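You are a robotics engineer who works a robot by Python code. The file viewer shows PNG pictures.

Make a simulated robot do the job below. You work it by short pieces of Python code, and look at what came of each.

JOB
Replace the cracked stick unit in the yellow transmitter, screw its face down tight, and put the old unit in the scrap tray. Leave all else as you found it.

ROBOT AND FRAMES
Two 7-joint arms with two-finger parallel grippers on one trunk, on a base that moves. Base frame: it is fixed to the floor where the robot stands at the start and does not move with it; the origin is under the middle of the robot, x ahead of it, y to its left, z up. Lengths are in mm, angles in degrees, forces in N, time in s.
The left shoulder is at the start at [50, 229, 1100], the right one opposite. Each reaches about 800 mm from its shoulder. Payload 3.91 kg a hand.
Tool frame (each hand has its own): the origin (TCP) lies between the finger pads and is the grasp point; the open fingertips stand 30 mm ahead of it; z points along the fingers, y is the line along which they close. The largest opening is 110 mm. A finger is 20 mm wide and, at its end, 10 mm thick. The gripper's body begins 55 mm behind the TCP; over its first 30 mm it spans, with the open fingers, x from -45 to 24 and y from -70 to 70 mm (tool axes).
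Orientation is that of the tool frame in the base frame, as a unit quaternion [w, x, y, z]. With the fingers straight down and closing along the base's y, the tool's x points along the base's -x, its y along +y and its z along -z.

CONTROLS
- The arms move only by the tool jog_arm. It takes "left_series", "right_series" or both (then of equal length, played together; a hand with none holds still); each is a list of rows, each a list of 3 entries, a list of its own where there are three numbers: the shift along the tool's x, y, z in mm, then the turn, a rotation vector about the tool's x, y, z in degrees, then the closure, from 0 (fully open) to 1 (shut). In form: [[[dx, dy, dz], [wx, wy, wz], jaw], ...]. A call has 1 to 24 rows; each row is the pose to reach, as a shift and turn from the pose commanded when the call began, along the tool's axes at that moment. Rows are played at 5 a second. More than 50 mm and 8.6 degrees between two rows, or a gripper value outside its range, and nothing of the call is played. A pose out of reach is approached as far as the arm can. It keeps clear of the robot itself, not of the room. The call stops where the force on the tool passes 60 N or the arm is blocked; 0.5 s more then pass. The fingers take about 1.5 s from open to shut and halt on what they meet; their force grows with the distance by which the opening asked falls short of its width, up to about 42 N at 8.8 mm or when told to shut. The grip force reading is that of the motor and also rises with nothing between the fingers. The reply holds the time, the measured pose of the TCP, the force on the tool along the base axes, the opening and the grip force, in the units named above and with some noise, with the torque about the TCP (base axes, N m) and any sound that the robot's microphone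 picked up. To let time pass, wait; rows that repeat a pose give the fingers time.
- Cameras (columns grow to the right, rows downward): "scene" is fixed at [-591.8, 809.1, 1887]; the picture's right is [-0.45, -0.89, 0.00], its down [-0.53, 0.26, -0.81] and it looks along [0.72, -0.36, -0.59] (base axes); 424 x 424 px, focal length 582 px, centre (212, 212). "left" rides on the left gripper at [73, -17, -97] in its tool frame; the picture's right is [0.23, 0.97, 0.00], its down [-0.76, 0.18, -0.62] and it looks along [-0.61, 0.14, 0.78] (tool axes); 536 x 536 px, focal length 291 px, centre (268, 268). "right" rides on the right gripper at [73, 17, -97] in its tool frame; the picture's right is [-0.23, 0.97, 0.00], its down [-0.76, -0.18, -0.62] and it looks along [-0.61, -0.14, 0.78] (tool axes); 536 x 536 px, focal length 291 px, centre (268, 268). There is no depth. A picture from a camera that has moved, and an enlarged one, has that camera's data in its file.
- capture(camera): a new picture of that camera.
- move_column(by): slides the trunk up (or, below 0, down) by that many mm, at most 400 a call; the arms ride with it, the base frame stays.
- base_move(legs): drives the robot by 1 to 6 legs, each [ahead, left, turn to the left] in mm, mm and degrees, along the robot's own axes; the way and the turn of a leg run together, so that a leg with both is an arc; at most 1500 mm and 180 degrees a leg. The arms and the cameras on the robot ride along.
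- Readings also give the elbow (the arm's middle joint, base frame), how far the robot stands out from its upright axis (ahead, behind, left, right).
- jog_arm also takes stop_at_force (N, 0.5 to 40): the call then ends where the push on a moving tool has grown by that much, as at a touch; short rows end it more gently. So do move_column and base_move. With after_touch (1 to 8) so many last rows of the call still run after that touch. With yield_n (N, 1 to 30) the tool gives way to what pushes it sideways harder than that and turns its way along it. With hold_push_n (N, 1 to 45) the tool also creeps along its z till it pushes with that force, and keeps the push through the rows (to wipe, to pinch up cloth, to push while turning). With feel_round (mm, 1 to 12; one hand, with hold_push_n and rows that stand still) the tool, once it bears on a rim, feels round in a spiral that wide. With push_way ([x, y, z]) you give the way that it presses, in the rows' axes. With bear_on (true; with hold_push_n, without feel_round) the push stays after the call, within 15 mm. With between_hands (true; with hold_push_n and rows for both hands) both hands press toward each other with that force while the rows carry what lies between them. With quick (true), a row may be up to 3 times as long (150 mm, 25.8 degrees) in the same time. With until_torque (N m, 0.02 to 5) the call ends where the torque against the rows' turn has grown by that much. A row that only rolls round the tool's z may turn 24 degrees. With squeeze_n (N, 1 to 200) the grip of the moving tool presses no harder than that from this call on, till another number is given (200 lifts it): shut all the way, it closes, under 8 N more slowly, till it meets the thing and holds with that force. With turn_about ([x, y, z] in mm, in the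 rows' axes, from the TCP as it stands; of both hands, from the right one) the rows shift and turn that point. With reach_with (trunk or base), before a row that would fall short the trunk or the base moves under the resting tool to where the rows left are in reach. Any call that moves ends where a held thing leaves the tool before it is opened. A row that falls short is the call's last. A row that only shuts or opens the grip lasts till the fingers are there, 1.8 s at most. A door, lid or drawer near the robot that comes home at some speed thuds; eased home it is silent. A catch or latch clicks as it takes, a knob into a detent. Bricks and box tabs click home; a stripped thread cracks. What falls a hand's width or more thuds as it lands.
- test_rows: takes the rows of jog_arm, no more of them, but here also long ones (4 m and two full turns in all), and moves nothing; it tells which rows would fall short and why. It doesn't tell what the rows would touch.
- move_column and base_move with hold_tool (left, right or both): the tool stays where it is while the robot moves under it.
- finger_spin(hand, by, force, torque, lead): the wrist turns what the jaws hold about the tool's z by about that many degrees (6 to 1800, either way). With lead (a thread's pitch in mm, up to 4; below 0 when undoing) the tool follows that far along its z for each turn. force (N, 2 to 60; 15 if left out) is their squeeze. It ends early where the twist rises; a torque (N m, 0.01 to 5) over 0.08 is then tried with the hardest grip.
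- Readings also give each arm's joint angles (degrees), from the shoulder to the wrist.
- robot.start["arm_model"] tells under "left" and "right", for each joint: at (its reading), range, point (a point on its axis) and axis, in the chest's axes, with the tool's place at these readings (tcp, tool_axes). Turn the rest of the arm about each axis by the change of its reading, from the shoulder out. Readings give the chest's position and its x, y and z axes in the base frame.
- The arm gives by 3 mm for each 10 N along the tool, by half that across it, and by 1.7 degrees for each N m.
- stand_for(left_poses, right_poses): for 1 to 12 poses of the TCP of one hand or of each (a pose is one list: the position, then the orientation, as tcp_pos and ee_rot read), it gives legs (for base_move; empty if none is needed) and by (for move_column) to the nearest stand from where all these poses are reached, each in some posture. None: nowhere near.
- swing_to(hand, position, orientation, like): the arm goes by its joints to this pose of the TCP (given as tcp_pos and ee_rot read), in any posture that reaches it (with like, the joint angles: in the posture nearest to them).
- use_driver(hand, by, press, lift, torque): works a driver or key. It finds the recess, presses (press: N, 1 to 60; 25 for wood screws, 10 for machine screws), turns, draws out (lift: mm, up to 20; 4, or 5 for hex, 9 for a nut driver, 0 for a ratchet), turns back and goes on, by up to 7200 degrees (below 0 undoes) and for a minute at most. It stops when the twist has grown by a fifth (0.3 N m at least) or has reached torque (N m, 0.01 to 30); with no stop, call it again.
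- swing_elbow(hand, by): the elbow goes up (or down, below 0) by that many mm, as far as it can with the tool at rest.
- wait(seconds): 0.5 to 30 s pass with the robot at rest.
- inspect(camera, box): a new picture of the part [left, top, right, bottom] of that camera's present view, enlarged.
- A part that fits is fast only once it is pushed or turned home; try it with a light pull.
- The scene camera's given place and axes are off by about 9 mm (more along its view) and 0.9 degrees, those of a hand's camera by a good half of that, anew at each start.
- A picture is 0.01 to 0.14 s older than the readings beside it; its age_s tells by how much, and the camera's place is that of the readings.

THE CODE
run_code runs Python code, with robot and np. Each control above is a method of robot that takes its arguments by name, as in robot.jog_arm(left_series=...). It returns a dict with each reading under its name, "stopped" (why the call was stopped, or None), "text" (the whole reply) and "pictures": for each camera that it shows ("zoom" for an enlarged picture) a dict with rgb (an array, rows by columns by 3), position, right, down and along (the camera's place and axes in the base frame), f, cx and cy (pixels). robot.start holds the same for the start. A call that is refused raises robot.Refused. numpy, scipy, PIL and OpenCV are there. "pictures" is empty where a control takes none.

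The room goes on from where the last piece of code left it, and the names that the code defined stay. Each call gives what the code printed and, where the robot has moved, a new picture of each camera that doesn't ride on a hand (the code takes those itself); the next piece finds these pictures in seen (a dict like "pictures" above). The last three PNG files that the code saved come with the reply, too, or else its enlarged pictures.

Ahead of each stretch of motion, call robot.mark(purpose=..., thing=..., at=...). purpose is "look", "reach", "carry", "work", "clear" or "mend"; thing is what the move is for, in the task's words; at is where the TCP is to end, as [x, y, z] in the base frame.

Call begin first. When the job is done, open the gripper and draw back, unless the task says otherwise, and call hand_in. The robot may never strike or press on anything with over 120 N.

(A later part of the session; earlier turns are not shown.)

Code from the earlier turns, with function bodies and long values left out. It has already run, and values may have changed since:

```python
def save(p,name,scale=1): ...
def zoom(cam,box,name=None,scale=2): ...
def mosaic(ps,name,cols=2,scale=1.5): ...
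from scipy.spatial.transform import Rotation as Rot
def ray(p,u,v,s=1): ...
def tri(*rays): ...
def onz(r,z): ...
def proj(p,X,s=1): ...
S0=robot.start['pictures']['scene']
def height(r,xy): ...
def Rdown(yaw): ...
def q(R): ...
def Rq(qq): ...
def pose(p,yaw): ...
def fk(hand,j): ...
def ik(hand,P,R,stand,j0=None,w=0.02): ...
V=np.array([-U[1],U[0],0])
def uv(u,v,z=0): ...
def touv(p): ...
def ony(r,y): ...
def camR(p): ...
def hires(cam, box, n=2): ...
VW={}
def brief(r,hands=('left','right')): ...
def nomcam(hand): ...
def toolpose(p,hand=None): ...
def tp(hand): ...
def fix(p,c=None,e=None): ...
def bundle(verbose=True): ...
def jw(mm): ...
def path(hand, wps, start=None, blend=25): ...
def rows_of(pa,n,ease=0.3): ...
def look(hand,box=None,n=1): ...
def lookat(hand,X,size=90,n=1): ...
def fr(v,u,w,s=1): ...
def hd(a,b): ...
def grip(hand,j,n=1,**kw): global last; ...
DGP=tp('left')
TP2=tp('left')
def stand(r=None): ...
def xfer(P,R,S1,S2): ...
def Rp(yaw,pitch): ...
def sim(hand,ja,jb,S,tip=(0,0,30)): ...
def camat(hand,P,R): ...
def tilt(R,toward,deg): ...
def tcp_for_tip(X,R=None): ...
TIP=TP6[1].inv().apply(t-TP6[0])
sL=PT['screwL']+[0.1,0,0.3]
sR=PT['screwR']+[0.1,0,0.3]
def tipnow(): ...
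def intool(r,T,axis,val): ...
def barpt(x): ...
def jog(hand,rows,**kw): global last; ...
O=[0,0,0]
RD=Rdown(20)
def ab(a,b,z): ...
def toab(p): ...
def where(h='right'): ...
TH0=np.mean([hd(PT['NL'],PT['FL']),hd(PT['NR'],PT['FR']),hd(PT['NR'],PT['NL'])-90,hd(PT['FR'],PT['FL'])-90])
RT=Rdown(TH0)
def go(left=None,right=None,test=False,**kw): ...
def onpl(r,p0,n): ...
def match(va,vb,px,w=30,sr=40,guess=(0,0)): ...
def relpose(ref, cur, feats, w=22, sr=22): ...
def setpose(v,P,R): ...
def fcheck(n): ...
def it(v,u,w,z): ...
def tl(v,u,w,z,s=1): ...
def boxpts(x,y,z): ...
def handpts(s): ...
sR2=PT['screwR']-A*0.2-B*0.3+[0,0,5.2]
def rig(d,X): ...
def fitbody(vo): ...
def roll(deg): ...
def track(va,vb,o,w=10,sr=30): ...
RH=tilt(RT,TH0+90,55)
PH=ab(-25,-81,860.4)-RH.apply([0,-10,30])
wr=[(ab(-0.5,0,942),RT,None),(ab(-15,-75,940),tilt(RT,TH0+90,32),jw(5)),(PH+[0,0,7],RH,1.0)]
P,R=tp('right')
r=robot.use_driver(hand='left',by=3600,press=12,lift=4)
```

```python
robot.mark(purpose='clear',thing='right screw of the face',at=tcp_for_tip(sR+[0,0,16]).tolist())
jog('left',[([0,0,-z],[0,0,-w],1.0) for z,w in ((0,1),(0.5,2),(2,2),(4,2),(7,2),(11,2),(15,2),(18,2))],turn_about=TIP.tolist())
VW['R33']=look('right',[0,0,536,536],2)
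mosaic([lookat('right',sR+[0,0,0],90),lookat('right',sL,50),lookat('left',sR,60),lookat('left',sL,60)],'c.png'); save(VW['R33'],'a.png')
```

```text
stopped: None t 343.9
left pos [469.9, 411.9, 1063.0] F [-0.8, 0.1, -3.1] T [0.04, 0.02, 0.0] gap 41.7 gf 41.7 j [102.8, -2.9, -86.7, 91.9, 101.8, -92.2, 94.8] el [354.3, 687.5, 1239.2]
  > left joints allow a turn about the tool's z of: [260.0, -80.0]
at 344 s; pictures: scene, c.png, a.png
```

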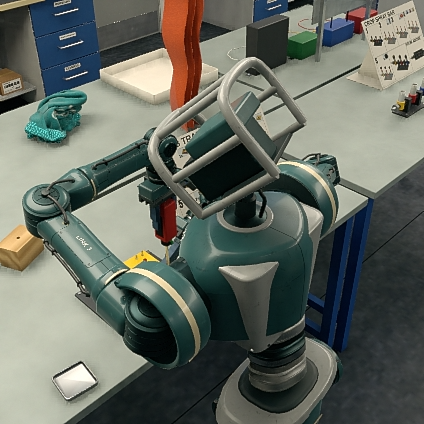

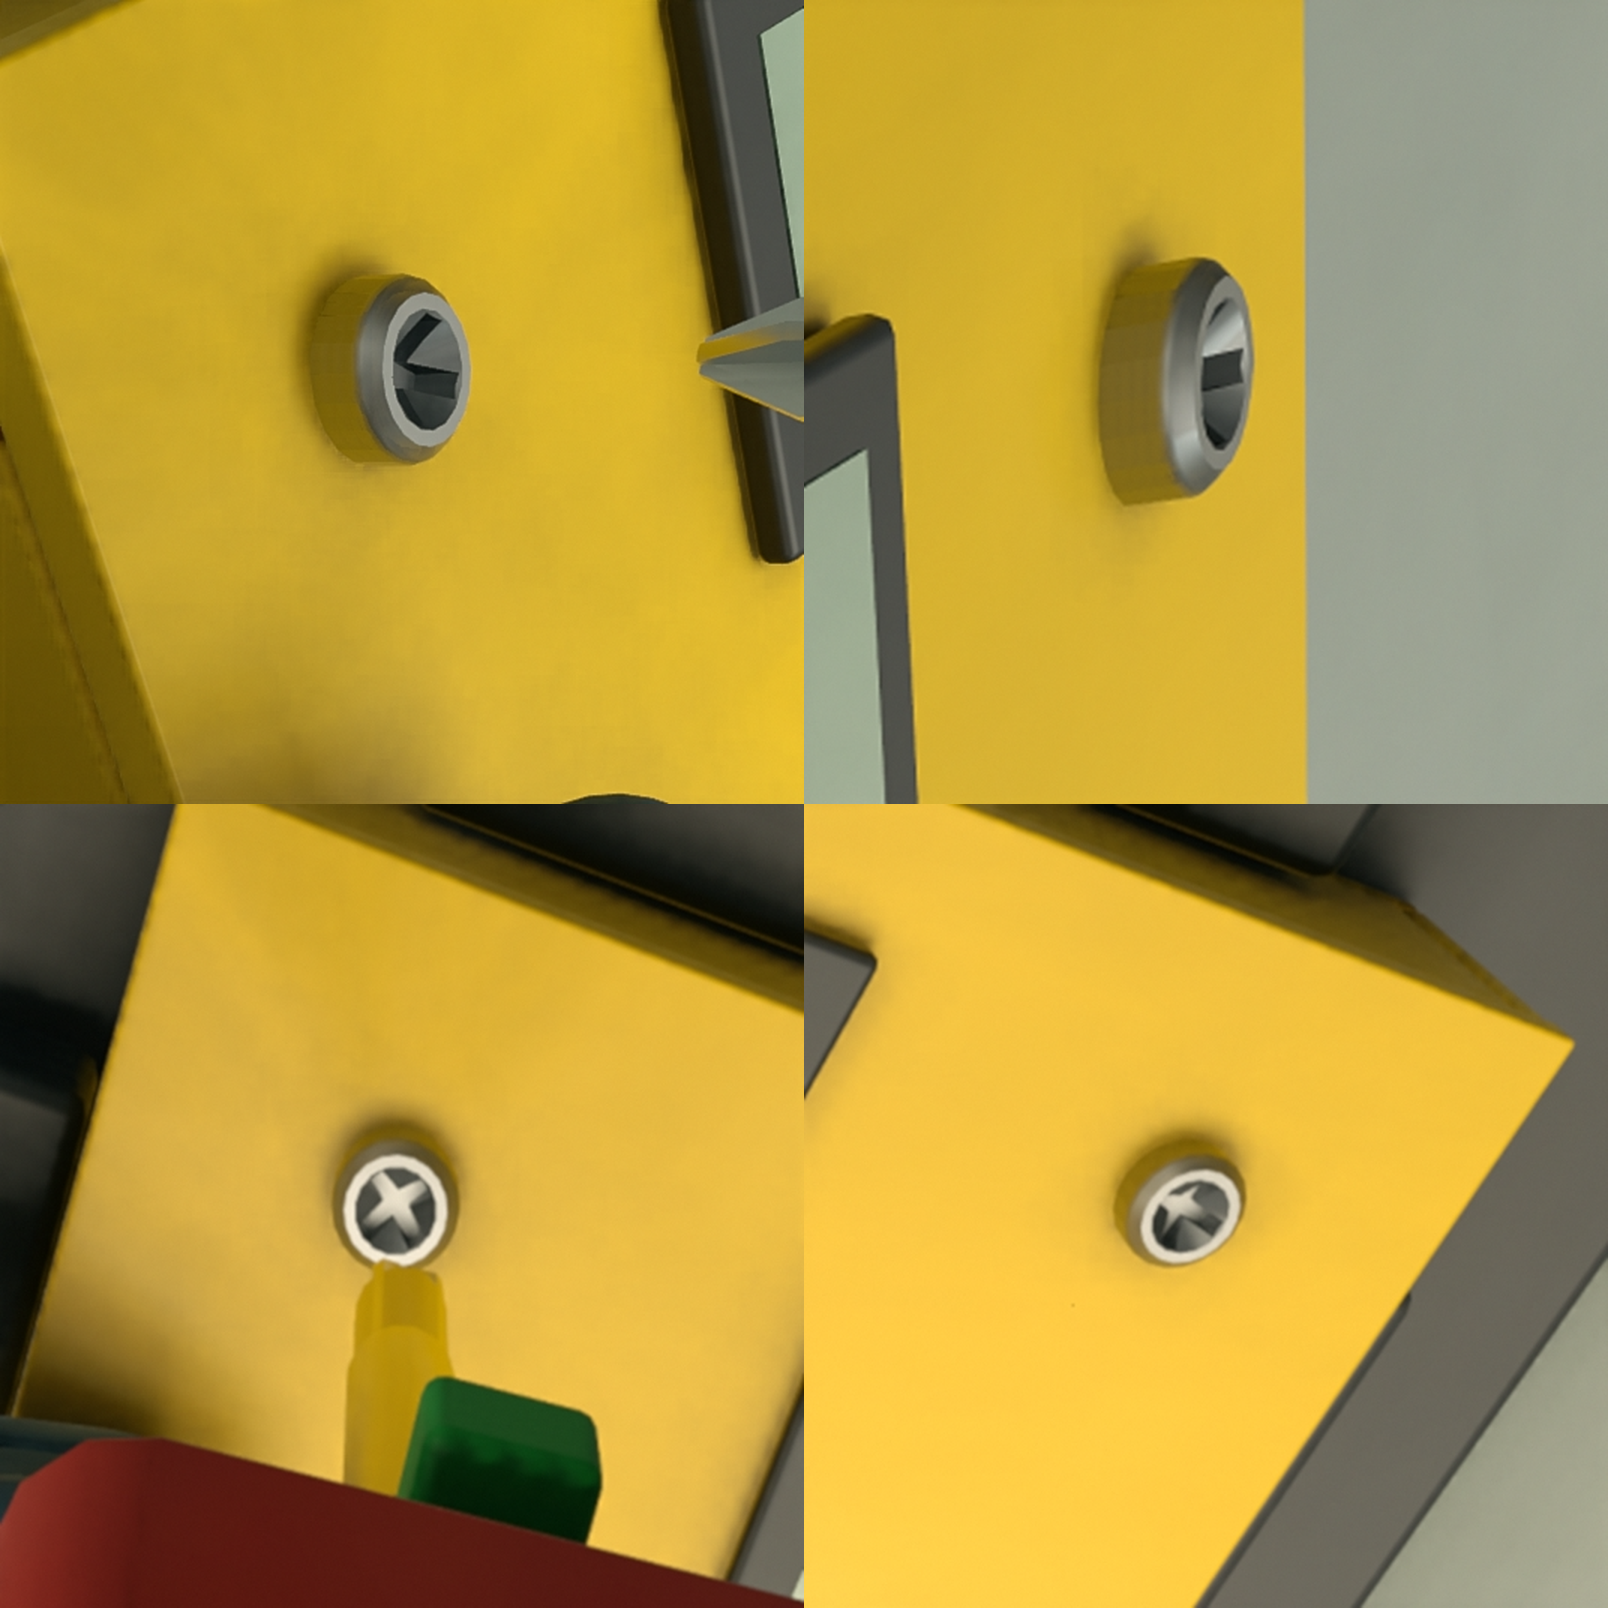

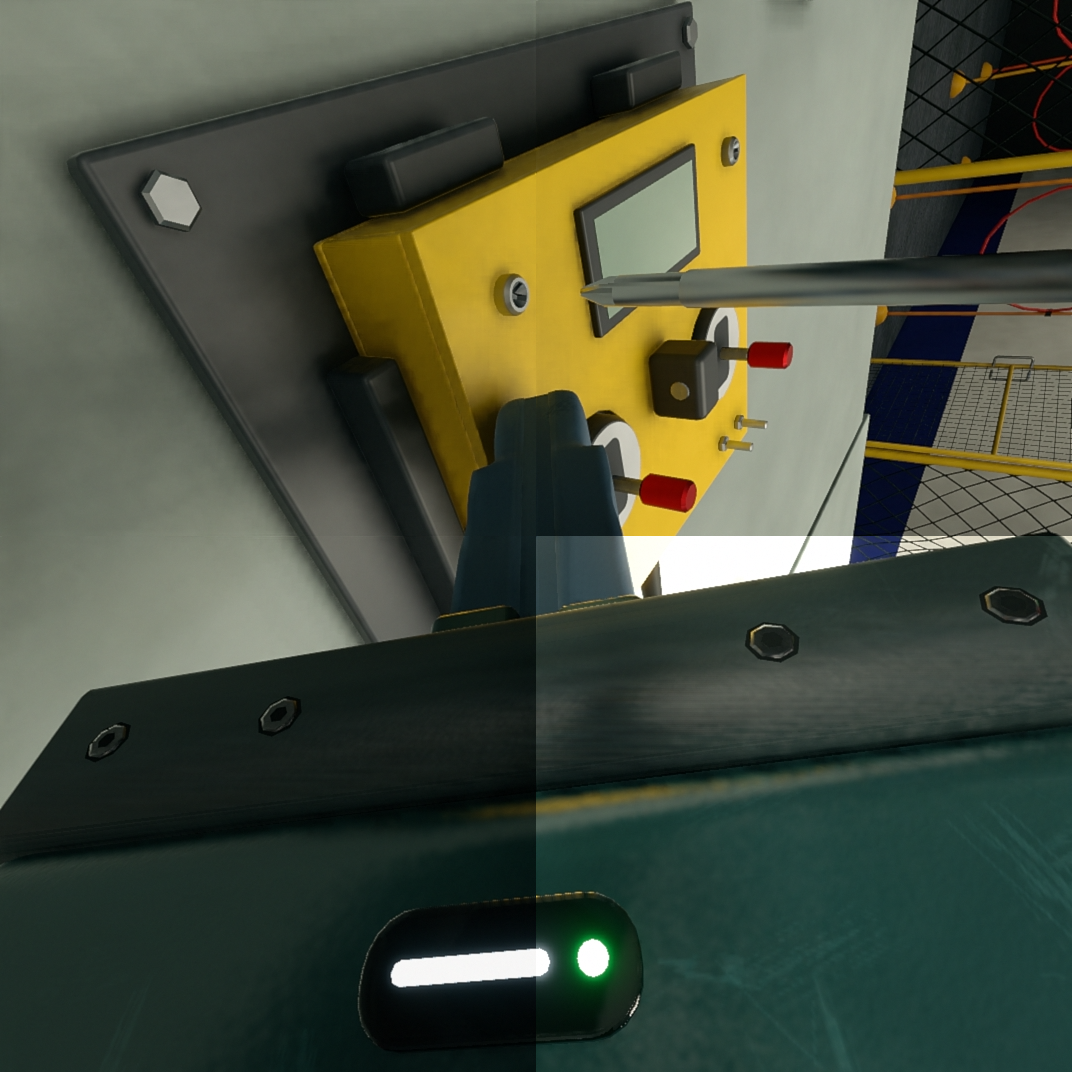

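```python
b=uv(215,308); SA2=(b[0],b[1],-22,1170)
for z in (1006,1100): print(*ik('left',[777,728,z],Rdown(41.7),SA2,[105,50,-95,50,100,-95,20]))
P,R=tp('left');Pq,Rq_=tp('right')
robot.mark(purpose='carry',thing='electric driver',at=DGP[0].tolist())
wl=[(P+V*12+[0,0,30],None,None),(uv(775,375,1105),Rdown(35),None)]
wr=[(Pq-V*10+[0,0,14],None,None),(uv(570,95,1000),tilt(Rdown(20),108,30),0.0)]
go(left=wl,right=wr,step=32,blend=12)
VW['R34']=look('right',[200,20,480,300],2); save(VW['R34'],'a.png')
S=stand(); dth=SA2[2]-S[2]
d=Rot.from_euler('z',-(S[2]+dth/2),degrees=True).apply([SA2[0]-S[0],SA2[1]-S[1],0])/np.sinc(np.radians(dth/2)/np.pi); print(d,dth)
r=robot.base_move(legs=[[float(d[0]),float(d[1]),float(dth)]],hold_tool='left'); last=r; brief(r); print(stand())
save(look('left'),'b.png',1.5)
```

```text
[  99.29   64.07 -100.93   50.15   94.74  -90.63   49.41] 0.006116768293979509 [ 477.08  748.54 1191.02]
[ 110.02   59.88 -100.08   43.51   91.52 -102.24   46.6 ] 0.004166519471882161 [ 483.31  733.14 1225.83]
stopped: None t 346.7
left pos [608.4, 606.5, 1107.1] F [-0.2, -0.4, -3.3] T [0.04, -0.01, -0.01] gap 41.7 gf 42.2 j [103.2, 4.8, -87.4, 55.3, 98.6, -100.2, 63.1] el [336.2, 728.8, 1239.1]
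right pos [508.9, 272.9, 999.8] F [0.2, -0.2, 0.2] T [-0.01, 0.02, -0.01] gap 108.0 gf 0.1 j [54.1, 86.4, -53.9, 130.8, -70.9, 69.0, -136.2] el [403.2, -84.0, 1155.9]
  > left joints allow a turn about the tool's z of: [230.0, -110.0]
  > right joints allow a turn about the tool's z of: [300.0, -30.0]
[ -7.74 -10.04   0.  ] -45.69138541569802
stopped: None t 353.5
left pos [608.2, 606.8, 1106.9] F [0.4, 0.0, -2.3] T [0.03, -0.01, 0.0] gap 41.7 gf 42.0 j [108.0, 80.3, -86.0, 106.4, 99.2, -109.7, 85.1] el [409.2, 808.1, 1189.1]
right pos [311.9, 6.6, 999.7] F [-0.2, 1.0, 0.3] T [0.03, 0.0, 0.01] gap 108.0 gf 0.0 j [54.1, 86.2, -53.9, 130.7, -71.0, 69.0, -136.3] el [-20.2, -168.2, 1155.1]
(103.3, 360.6, np.float64(-21.999303206401564), 1167.4)
at 353 s; pictures: scene, a.png, b.png
```

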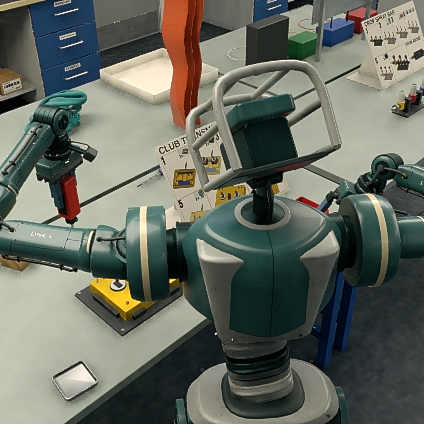

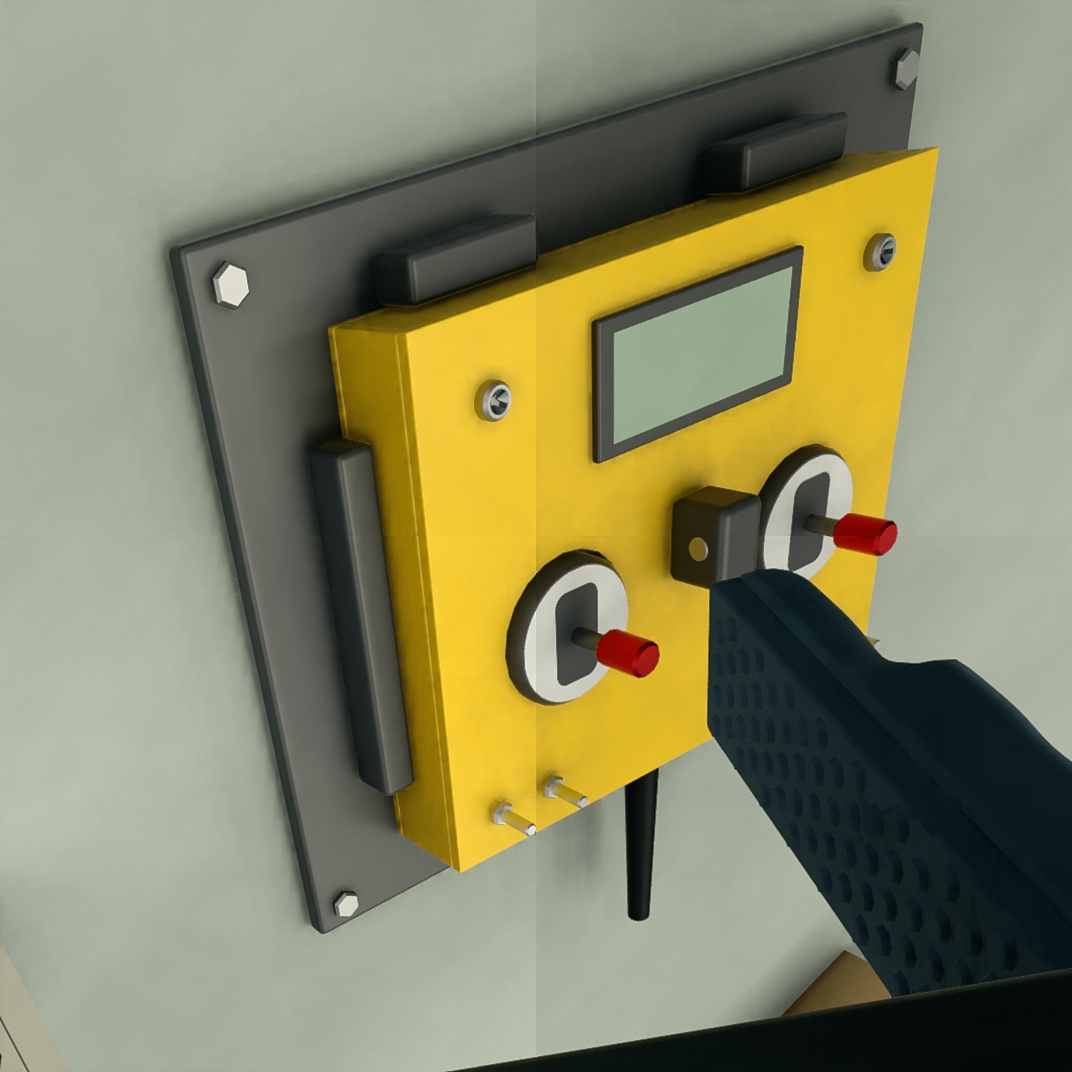

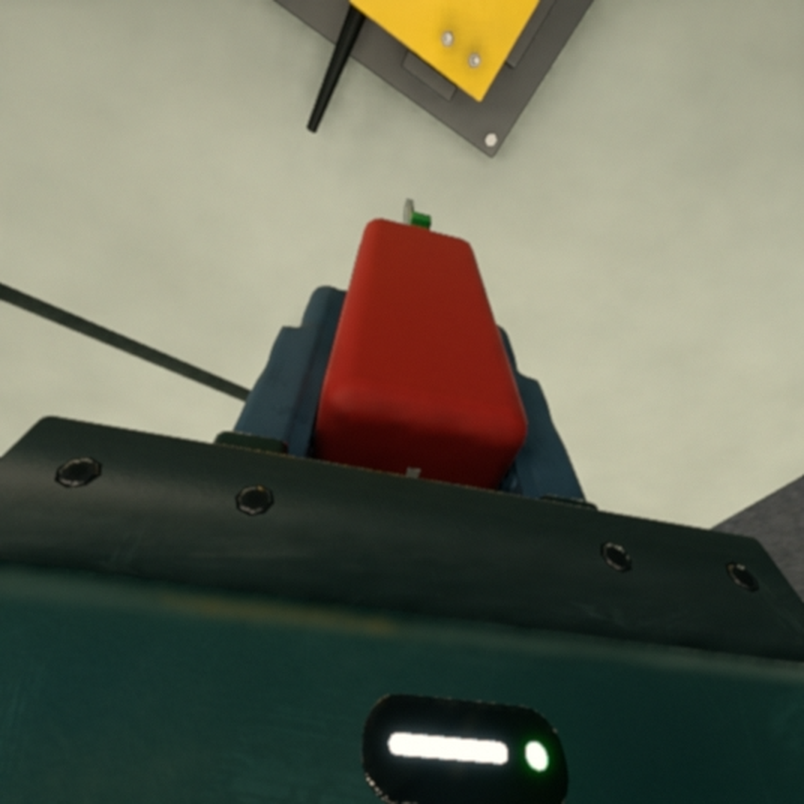

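```python
go(left=[(TP2[0]+[-10,-6,10],TP2[1],None),(TP2[0],TP2[1],None)],step=32,blend=10)
print(tp('left')[0]-TP2[0])
VW['L35']=look('left',[230,100,330,200]); VW['S35']=zoom('scene',[0,180,70,250]);VW['S35']['hand']='scene'
mosaic([VW['L4'],VW['L35'],VW['S2'],VW['S35']],'a.png')
```

```text
stopped: None t 355.9
left pos [776.5, 728.2, 1091.1] F [0.4, 0.6, -2.7] T [0.01, 0.03, -0.01] gap 41.7 gf 42.1 j [105.0, 60.3, -90.5, 43.9, 85.7, -104.0, 47.0] el [485.4, 733.5, 1209.1]
  > left joints allow a turn about the tool's z of: [220.0, -120.0]
[-0.87 -1.43  1.05]
at 356 s; pictures: scene, a.png
```

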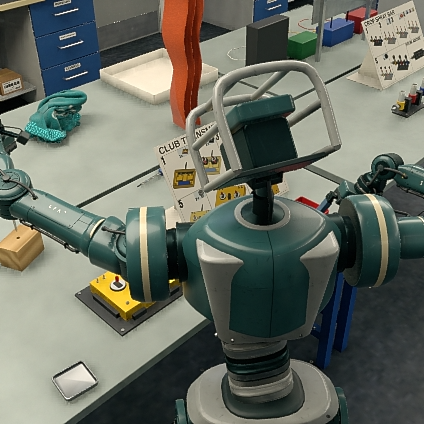

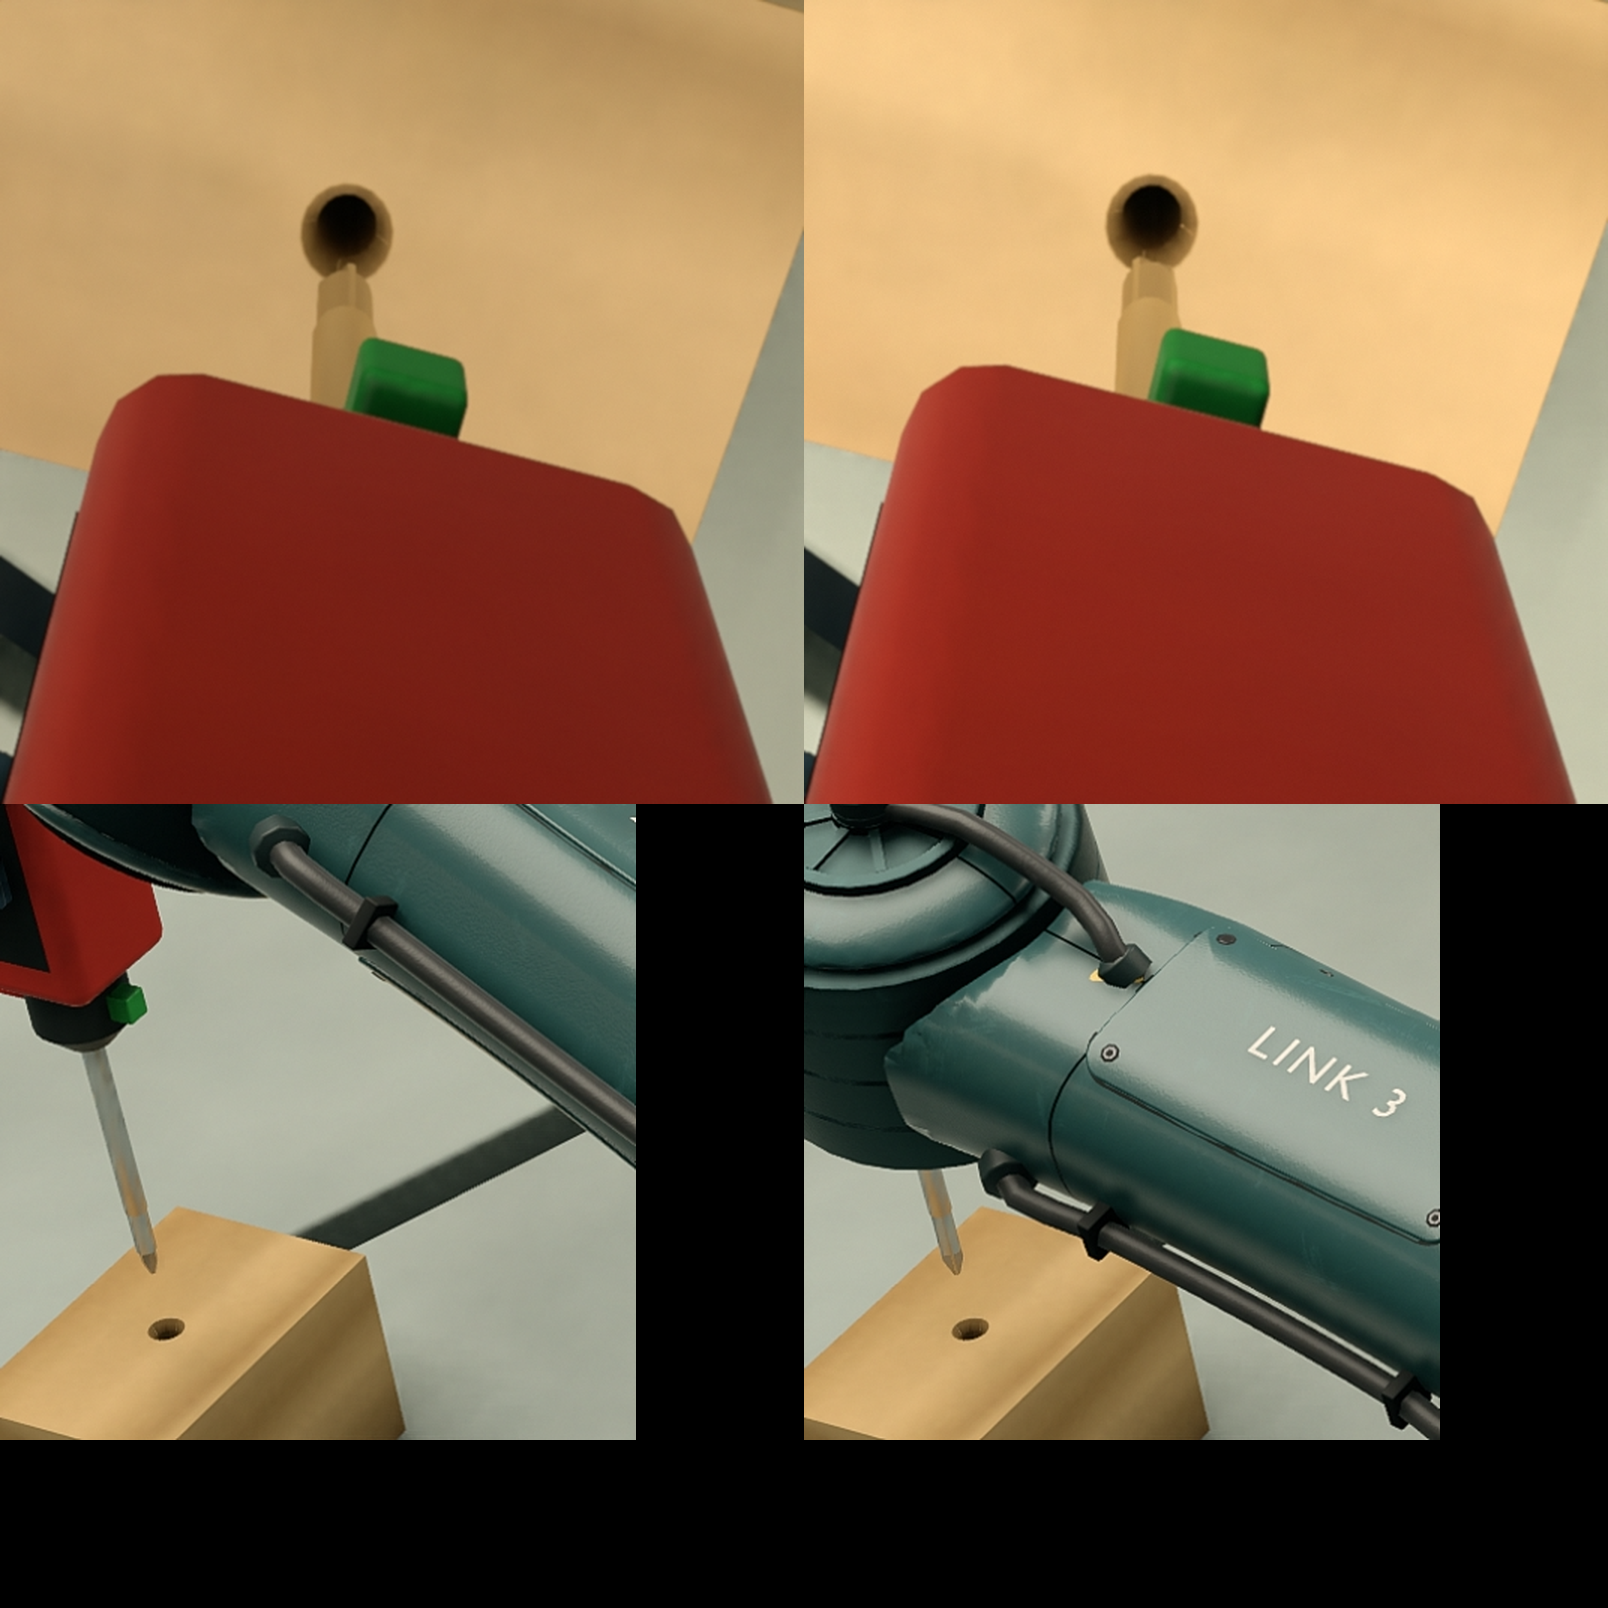

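```python
zs_=[5,10,15,20,25,30,35,40,45,50,55,60,65,70,75,79,82,84,86,88,90]
jog('left',[([0,0,z],O,1.0) for z in zs_],stop_at_force=6)
print(tp('left')[0]-DGP[0])
mosaic([look('left'),zoom('scene',[0,180,95,275])],'a.png')
```

```text
stopped: stopped in row 21 (left hand): the force on the tool changed by as much as was asked; the commanded pose now lies on the row's line, as far along as the tool got t 360.7
left pos [777.7, 729.4, 1006.4] F [-0.1, 0.6, -0.7] T [0.04, -0.02, -0.02] gap 41.7 gf 41.4 j [93.4, 64.4, -88.8, 50.2, 88.2, -93.8, 49.7] el [478.3, 746.9, 1175.0]
  > left joints allow a turn about the tool's z of: [220.0, -120.0]
  > stopped in row 21 (left hand): the force on the tool changed by as much as was asked; the commanded pose now lies on the row's line, as far along as the tool got
[-0.16  1.22  2.05]
at 361 s; pictures: scene, a.png
```

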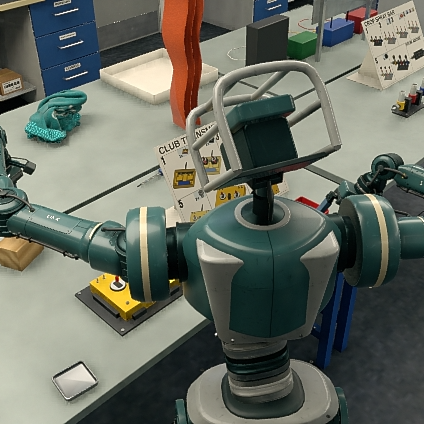

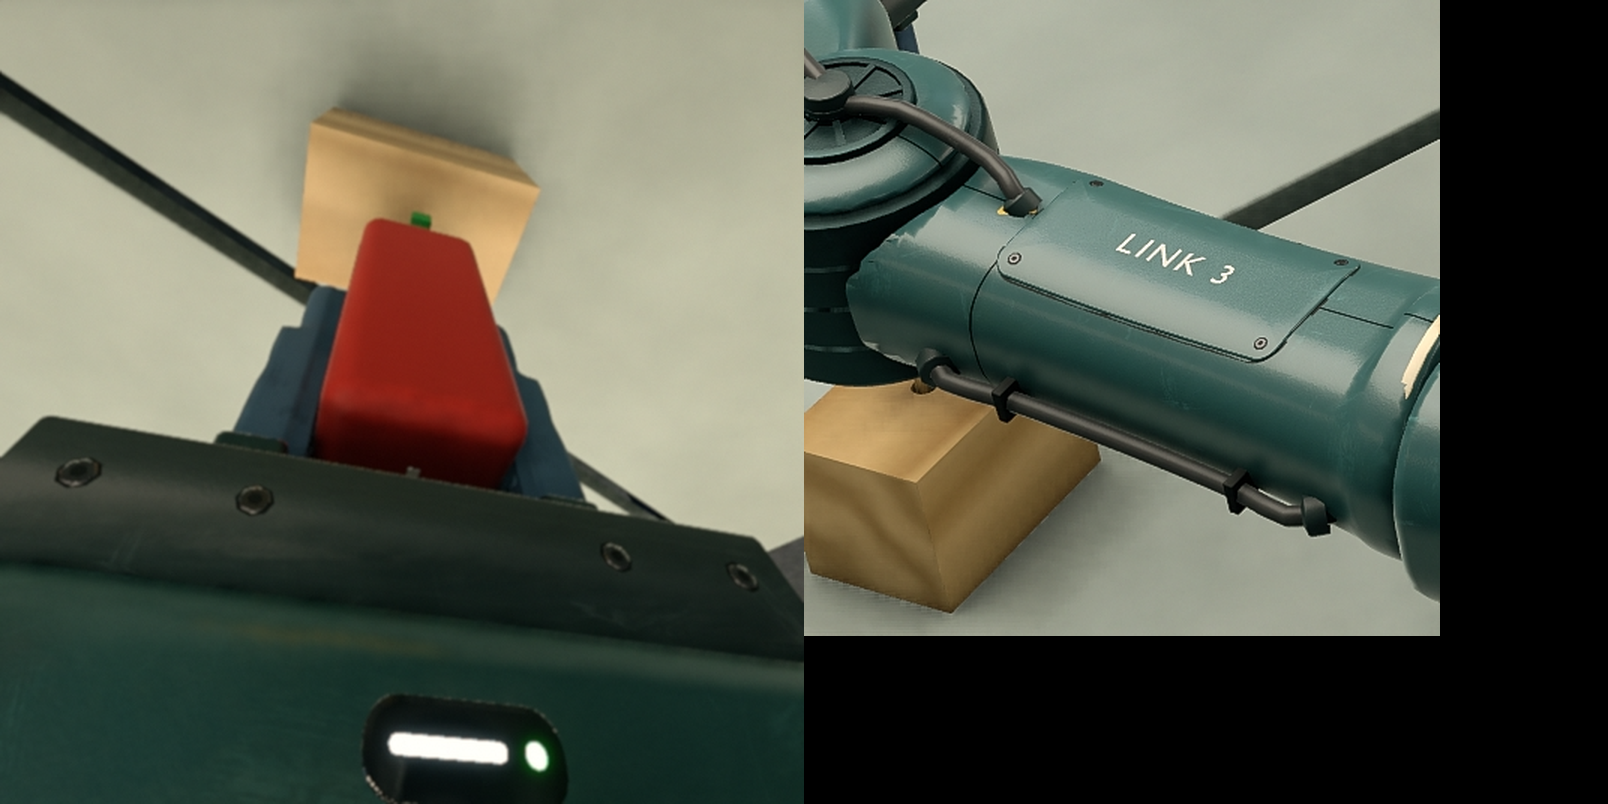

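```python
PE=uv(730,380,1105)
robot.mark(purpose='clear',thing='electric driver',at=PE.tolist())
grip('left',jw(66))
P,R=tp('left')
go(left=[(P+[-4,-3,85],None,jw(80)),(PE,Rdown(15),0.0)],step=35,blend=14)
mosaic([zoom('scene',[0,170,110,280]),zoom('scene',[75,240,175,340]),look('left'),look('right')],'a.png')
S1_=robot.capture(camera='scene')['pictures']['scene']; mosaic([S0,S1_],'b.png',2,2)
```

```text
stopped: None t 361.4
left pos [777.7, 729.4, 1006.4] F [0.3, -0.4, 0.1] T [0.02, -0.02, 0.04] gap 65.8 gf 0.1 j [93.3, 64.3, -88.8, 50.1, 88.2, -93.8, 49.6] el [478.3, 746.9, 1175.0]
  > left_mean force: [0.3, 0.38, -0.62]
  > right_mean force: [-0.21, -0.15, -0.09]
  > left joints allow a turn about the tool's z of: [220.0, -120.0]
stopped: None t 364.5
left pos [566.3, 599.0, 1104.7] F [0.9, 0.3, -0.5] T [0.03, 0.0, -0.04] gap 108.4 gf 0.0 j [101.1, 83.9, -76.4, 115.8, 102.6, -111.2, 71.4] el [395.5, 818.9, 1184.1]
  > left joints allow a turn about the tool's z of: [240.0, -100.0]
at 365 s; pictures: scene, a.png, b.png
```

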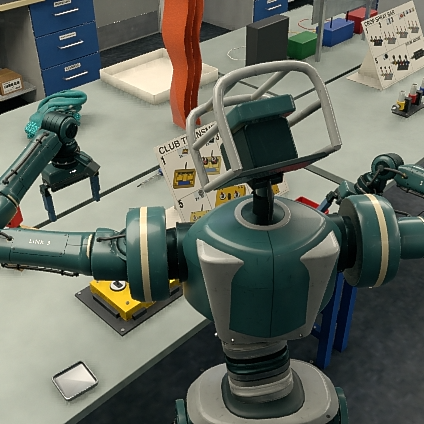

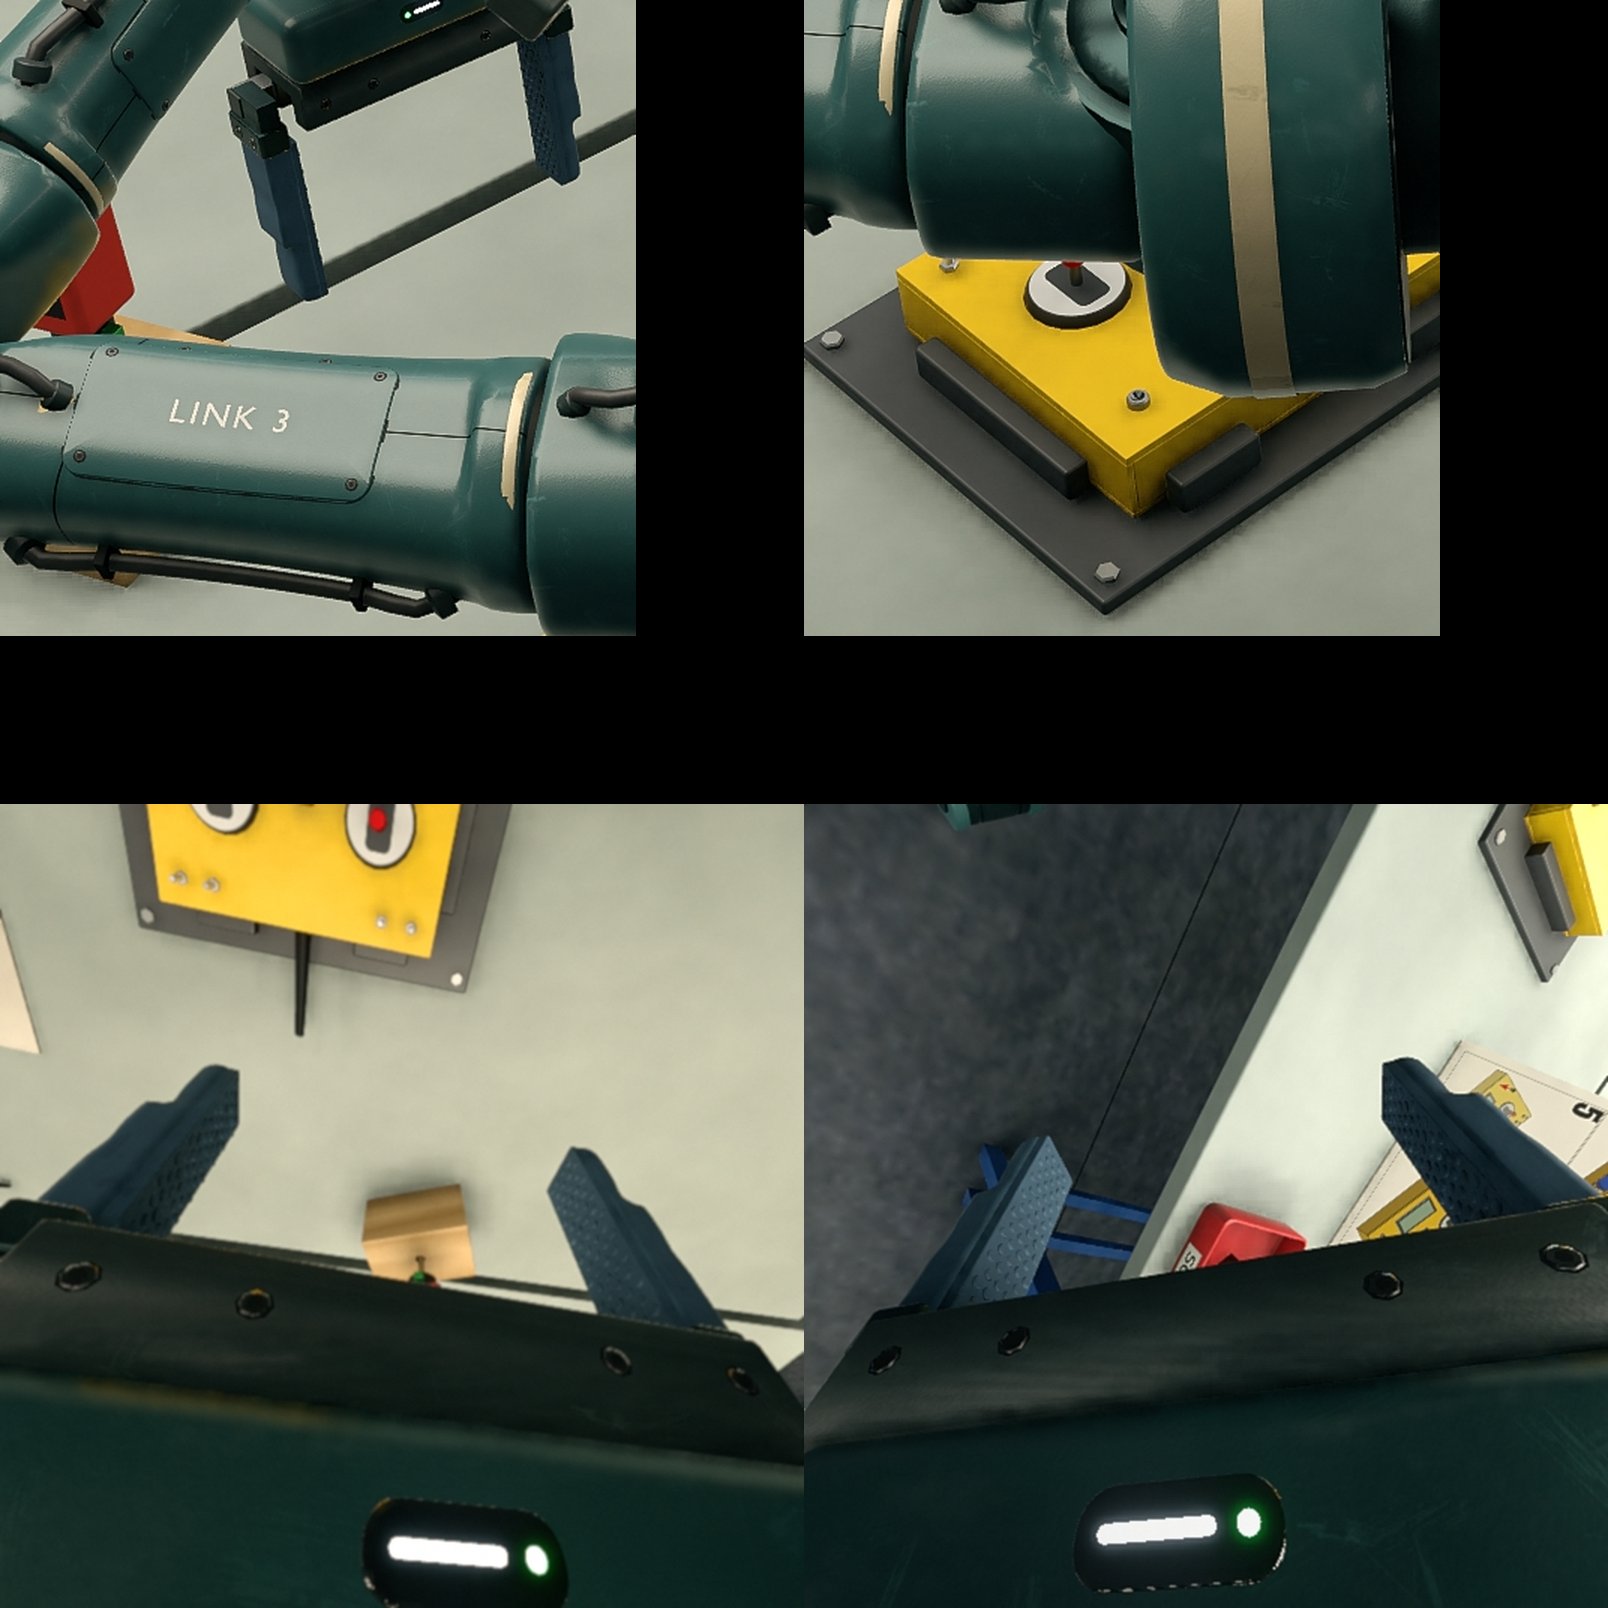

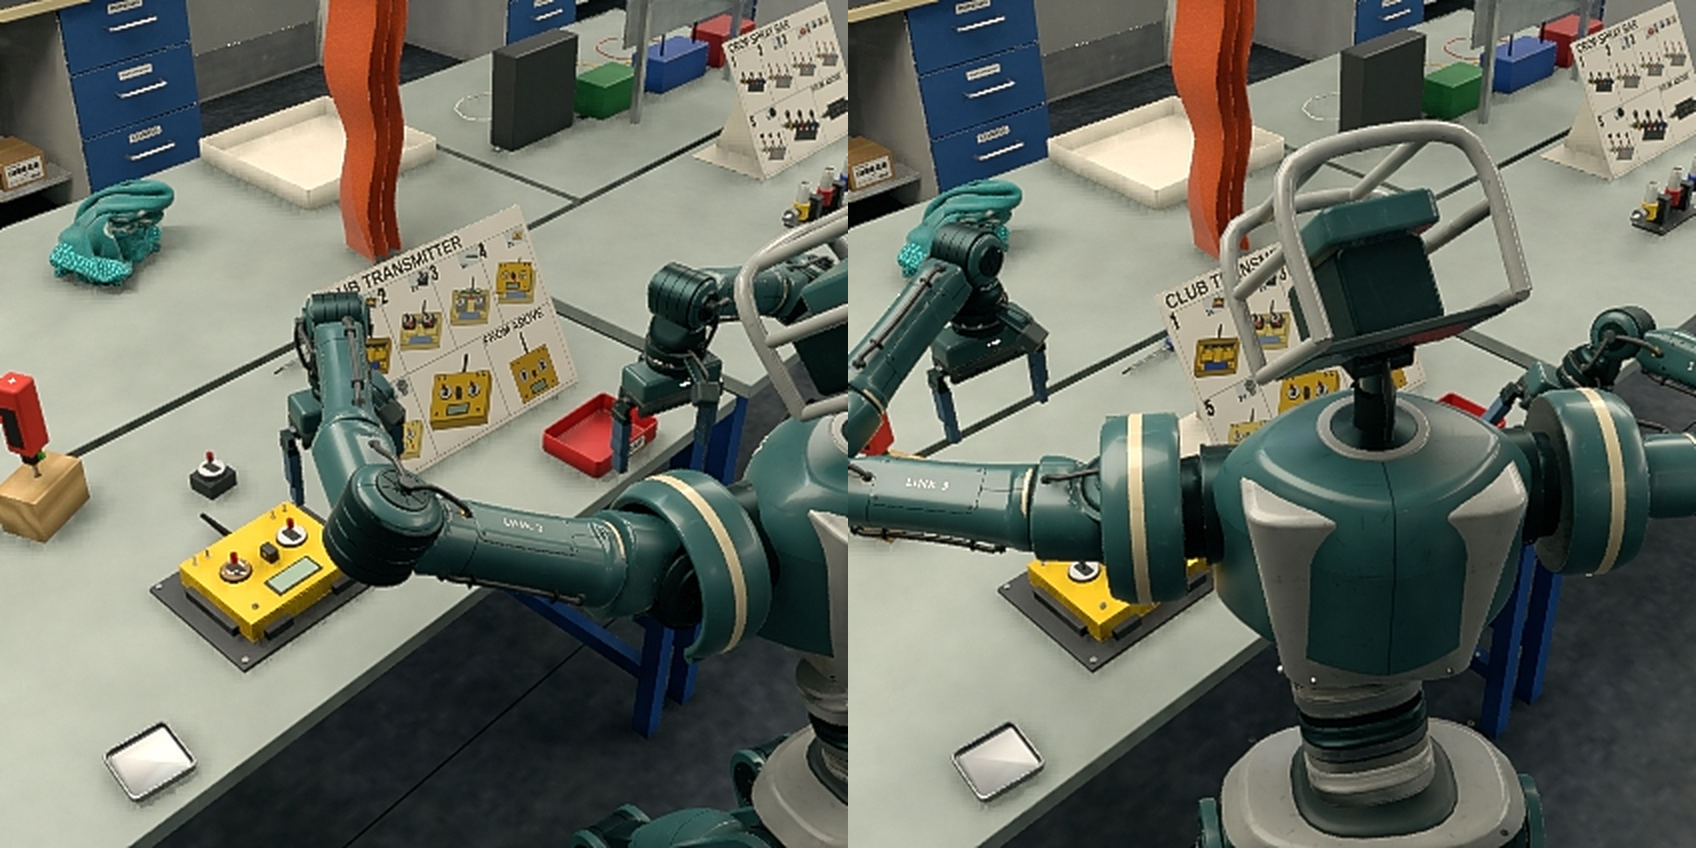

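Request:
hand_in()

```text
Handed in.
```

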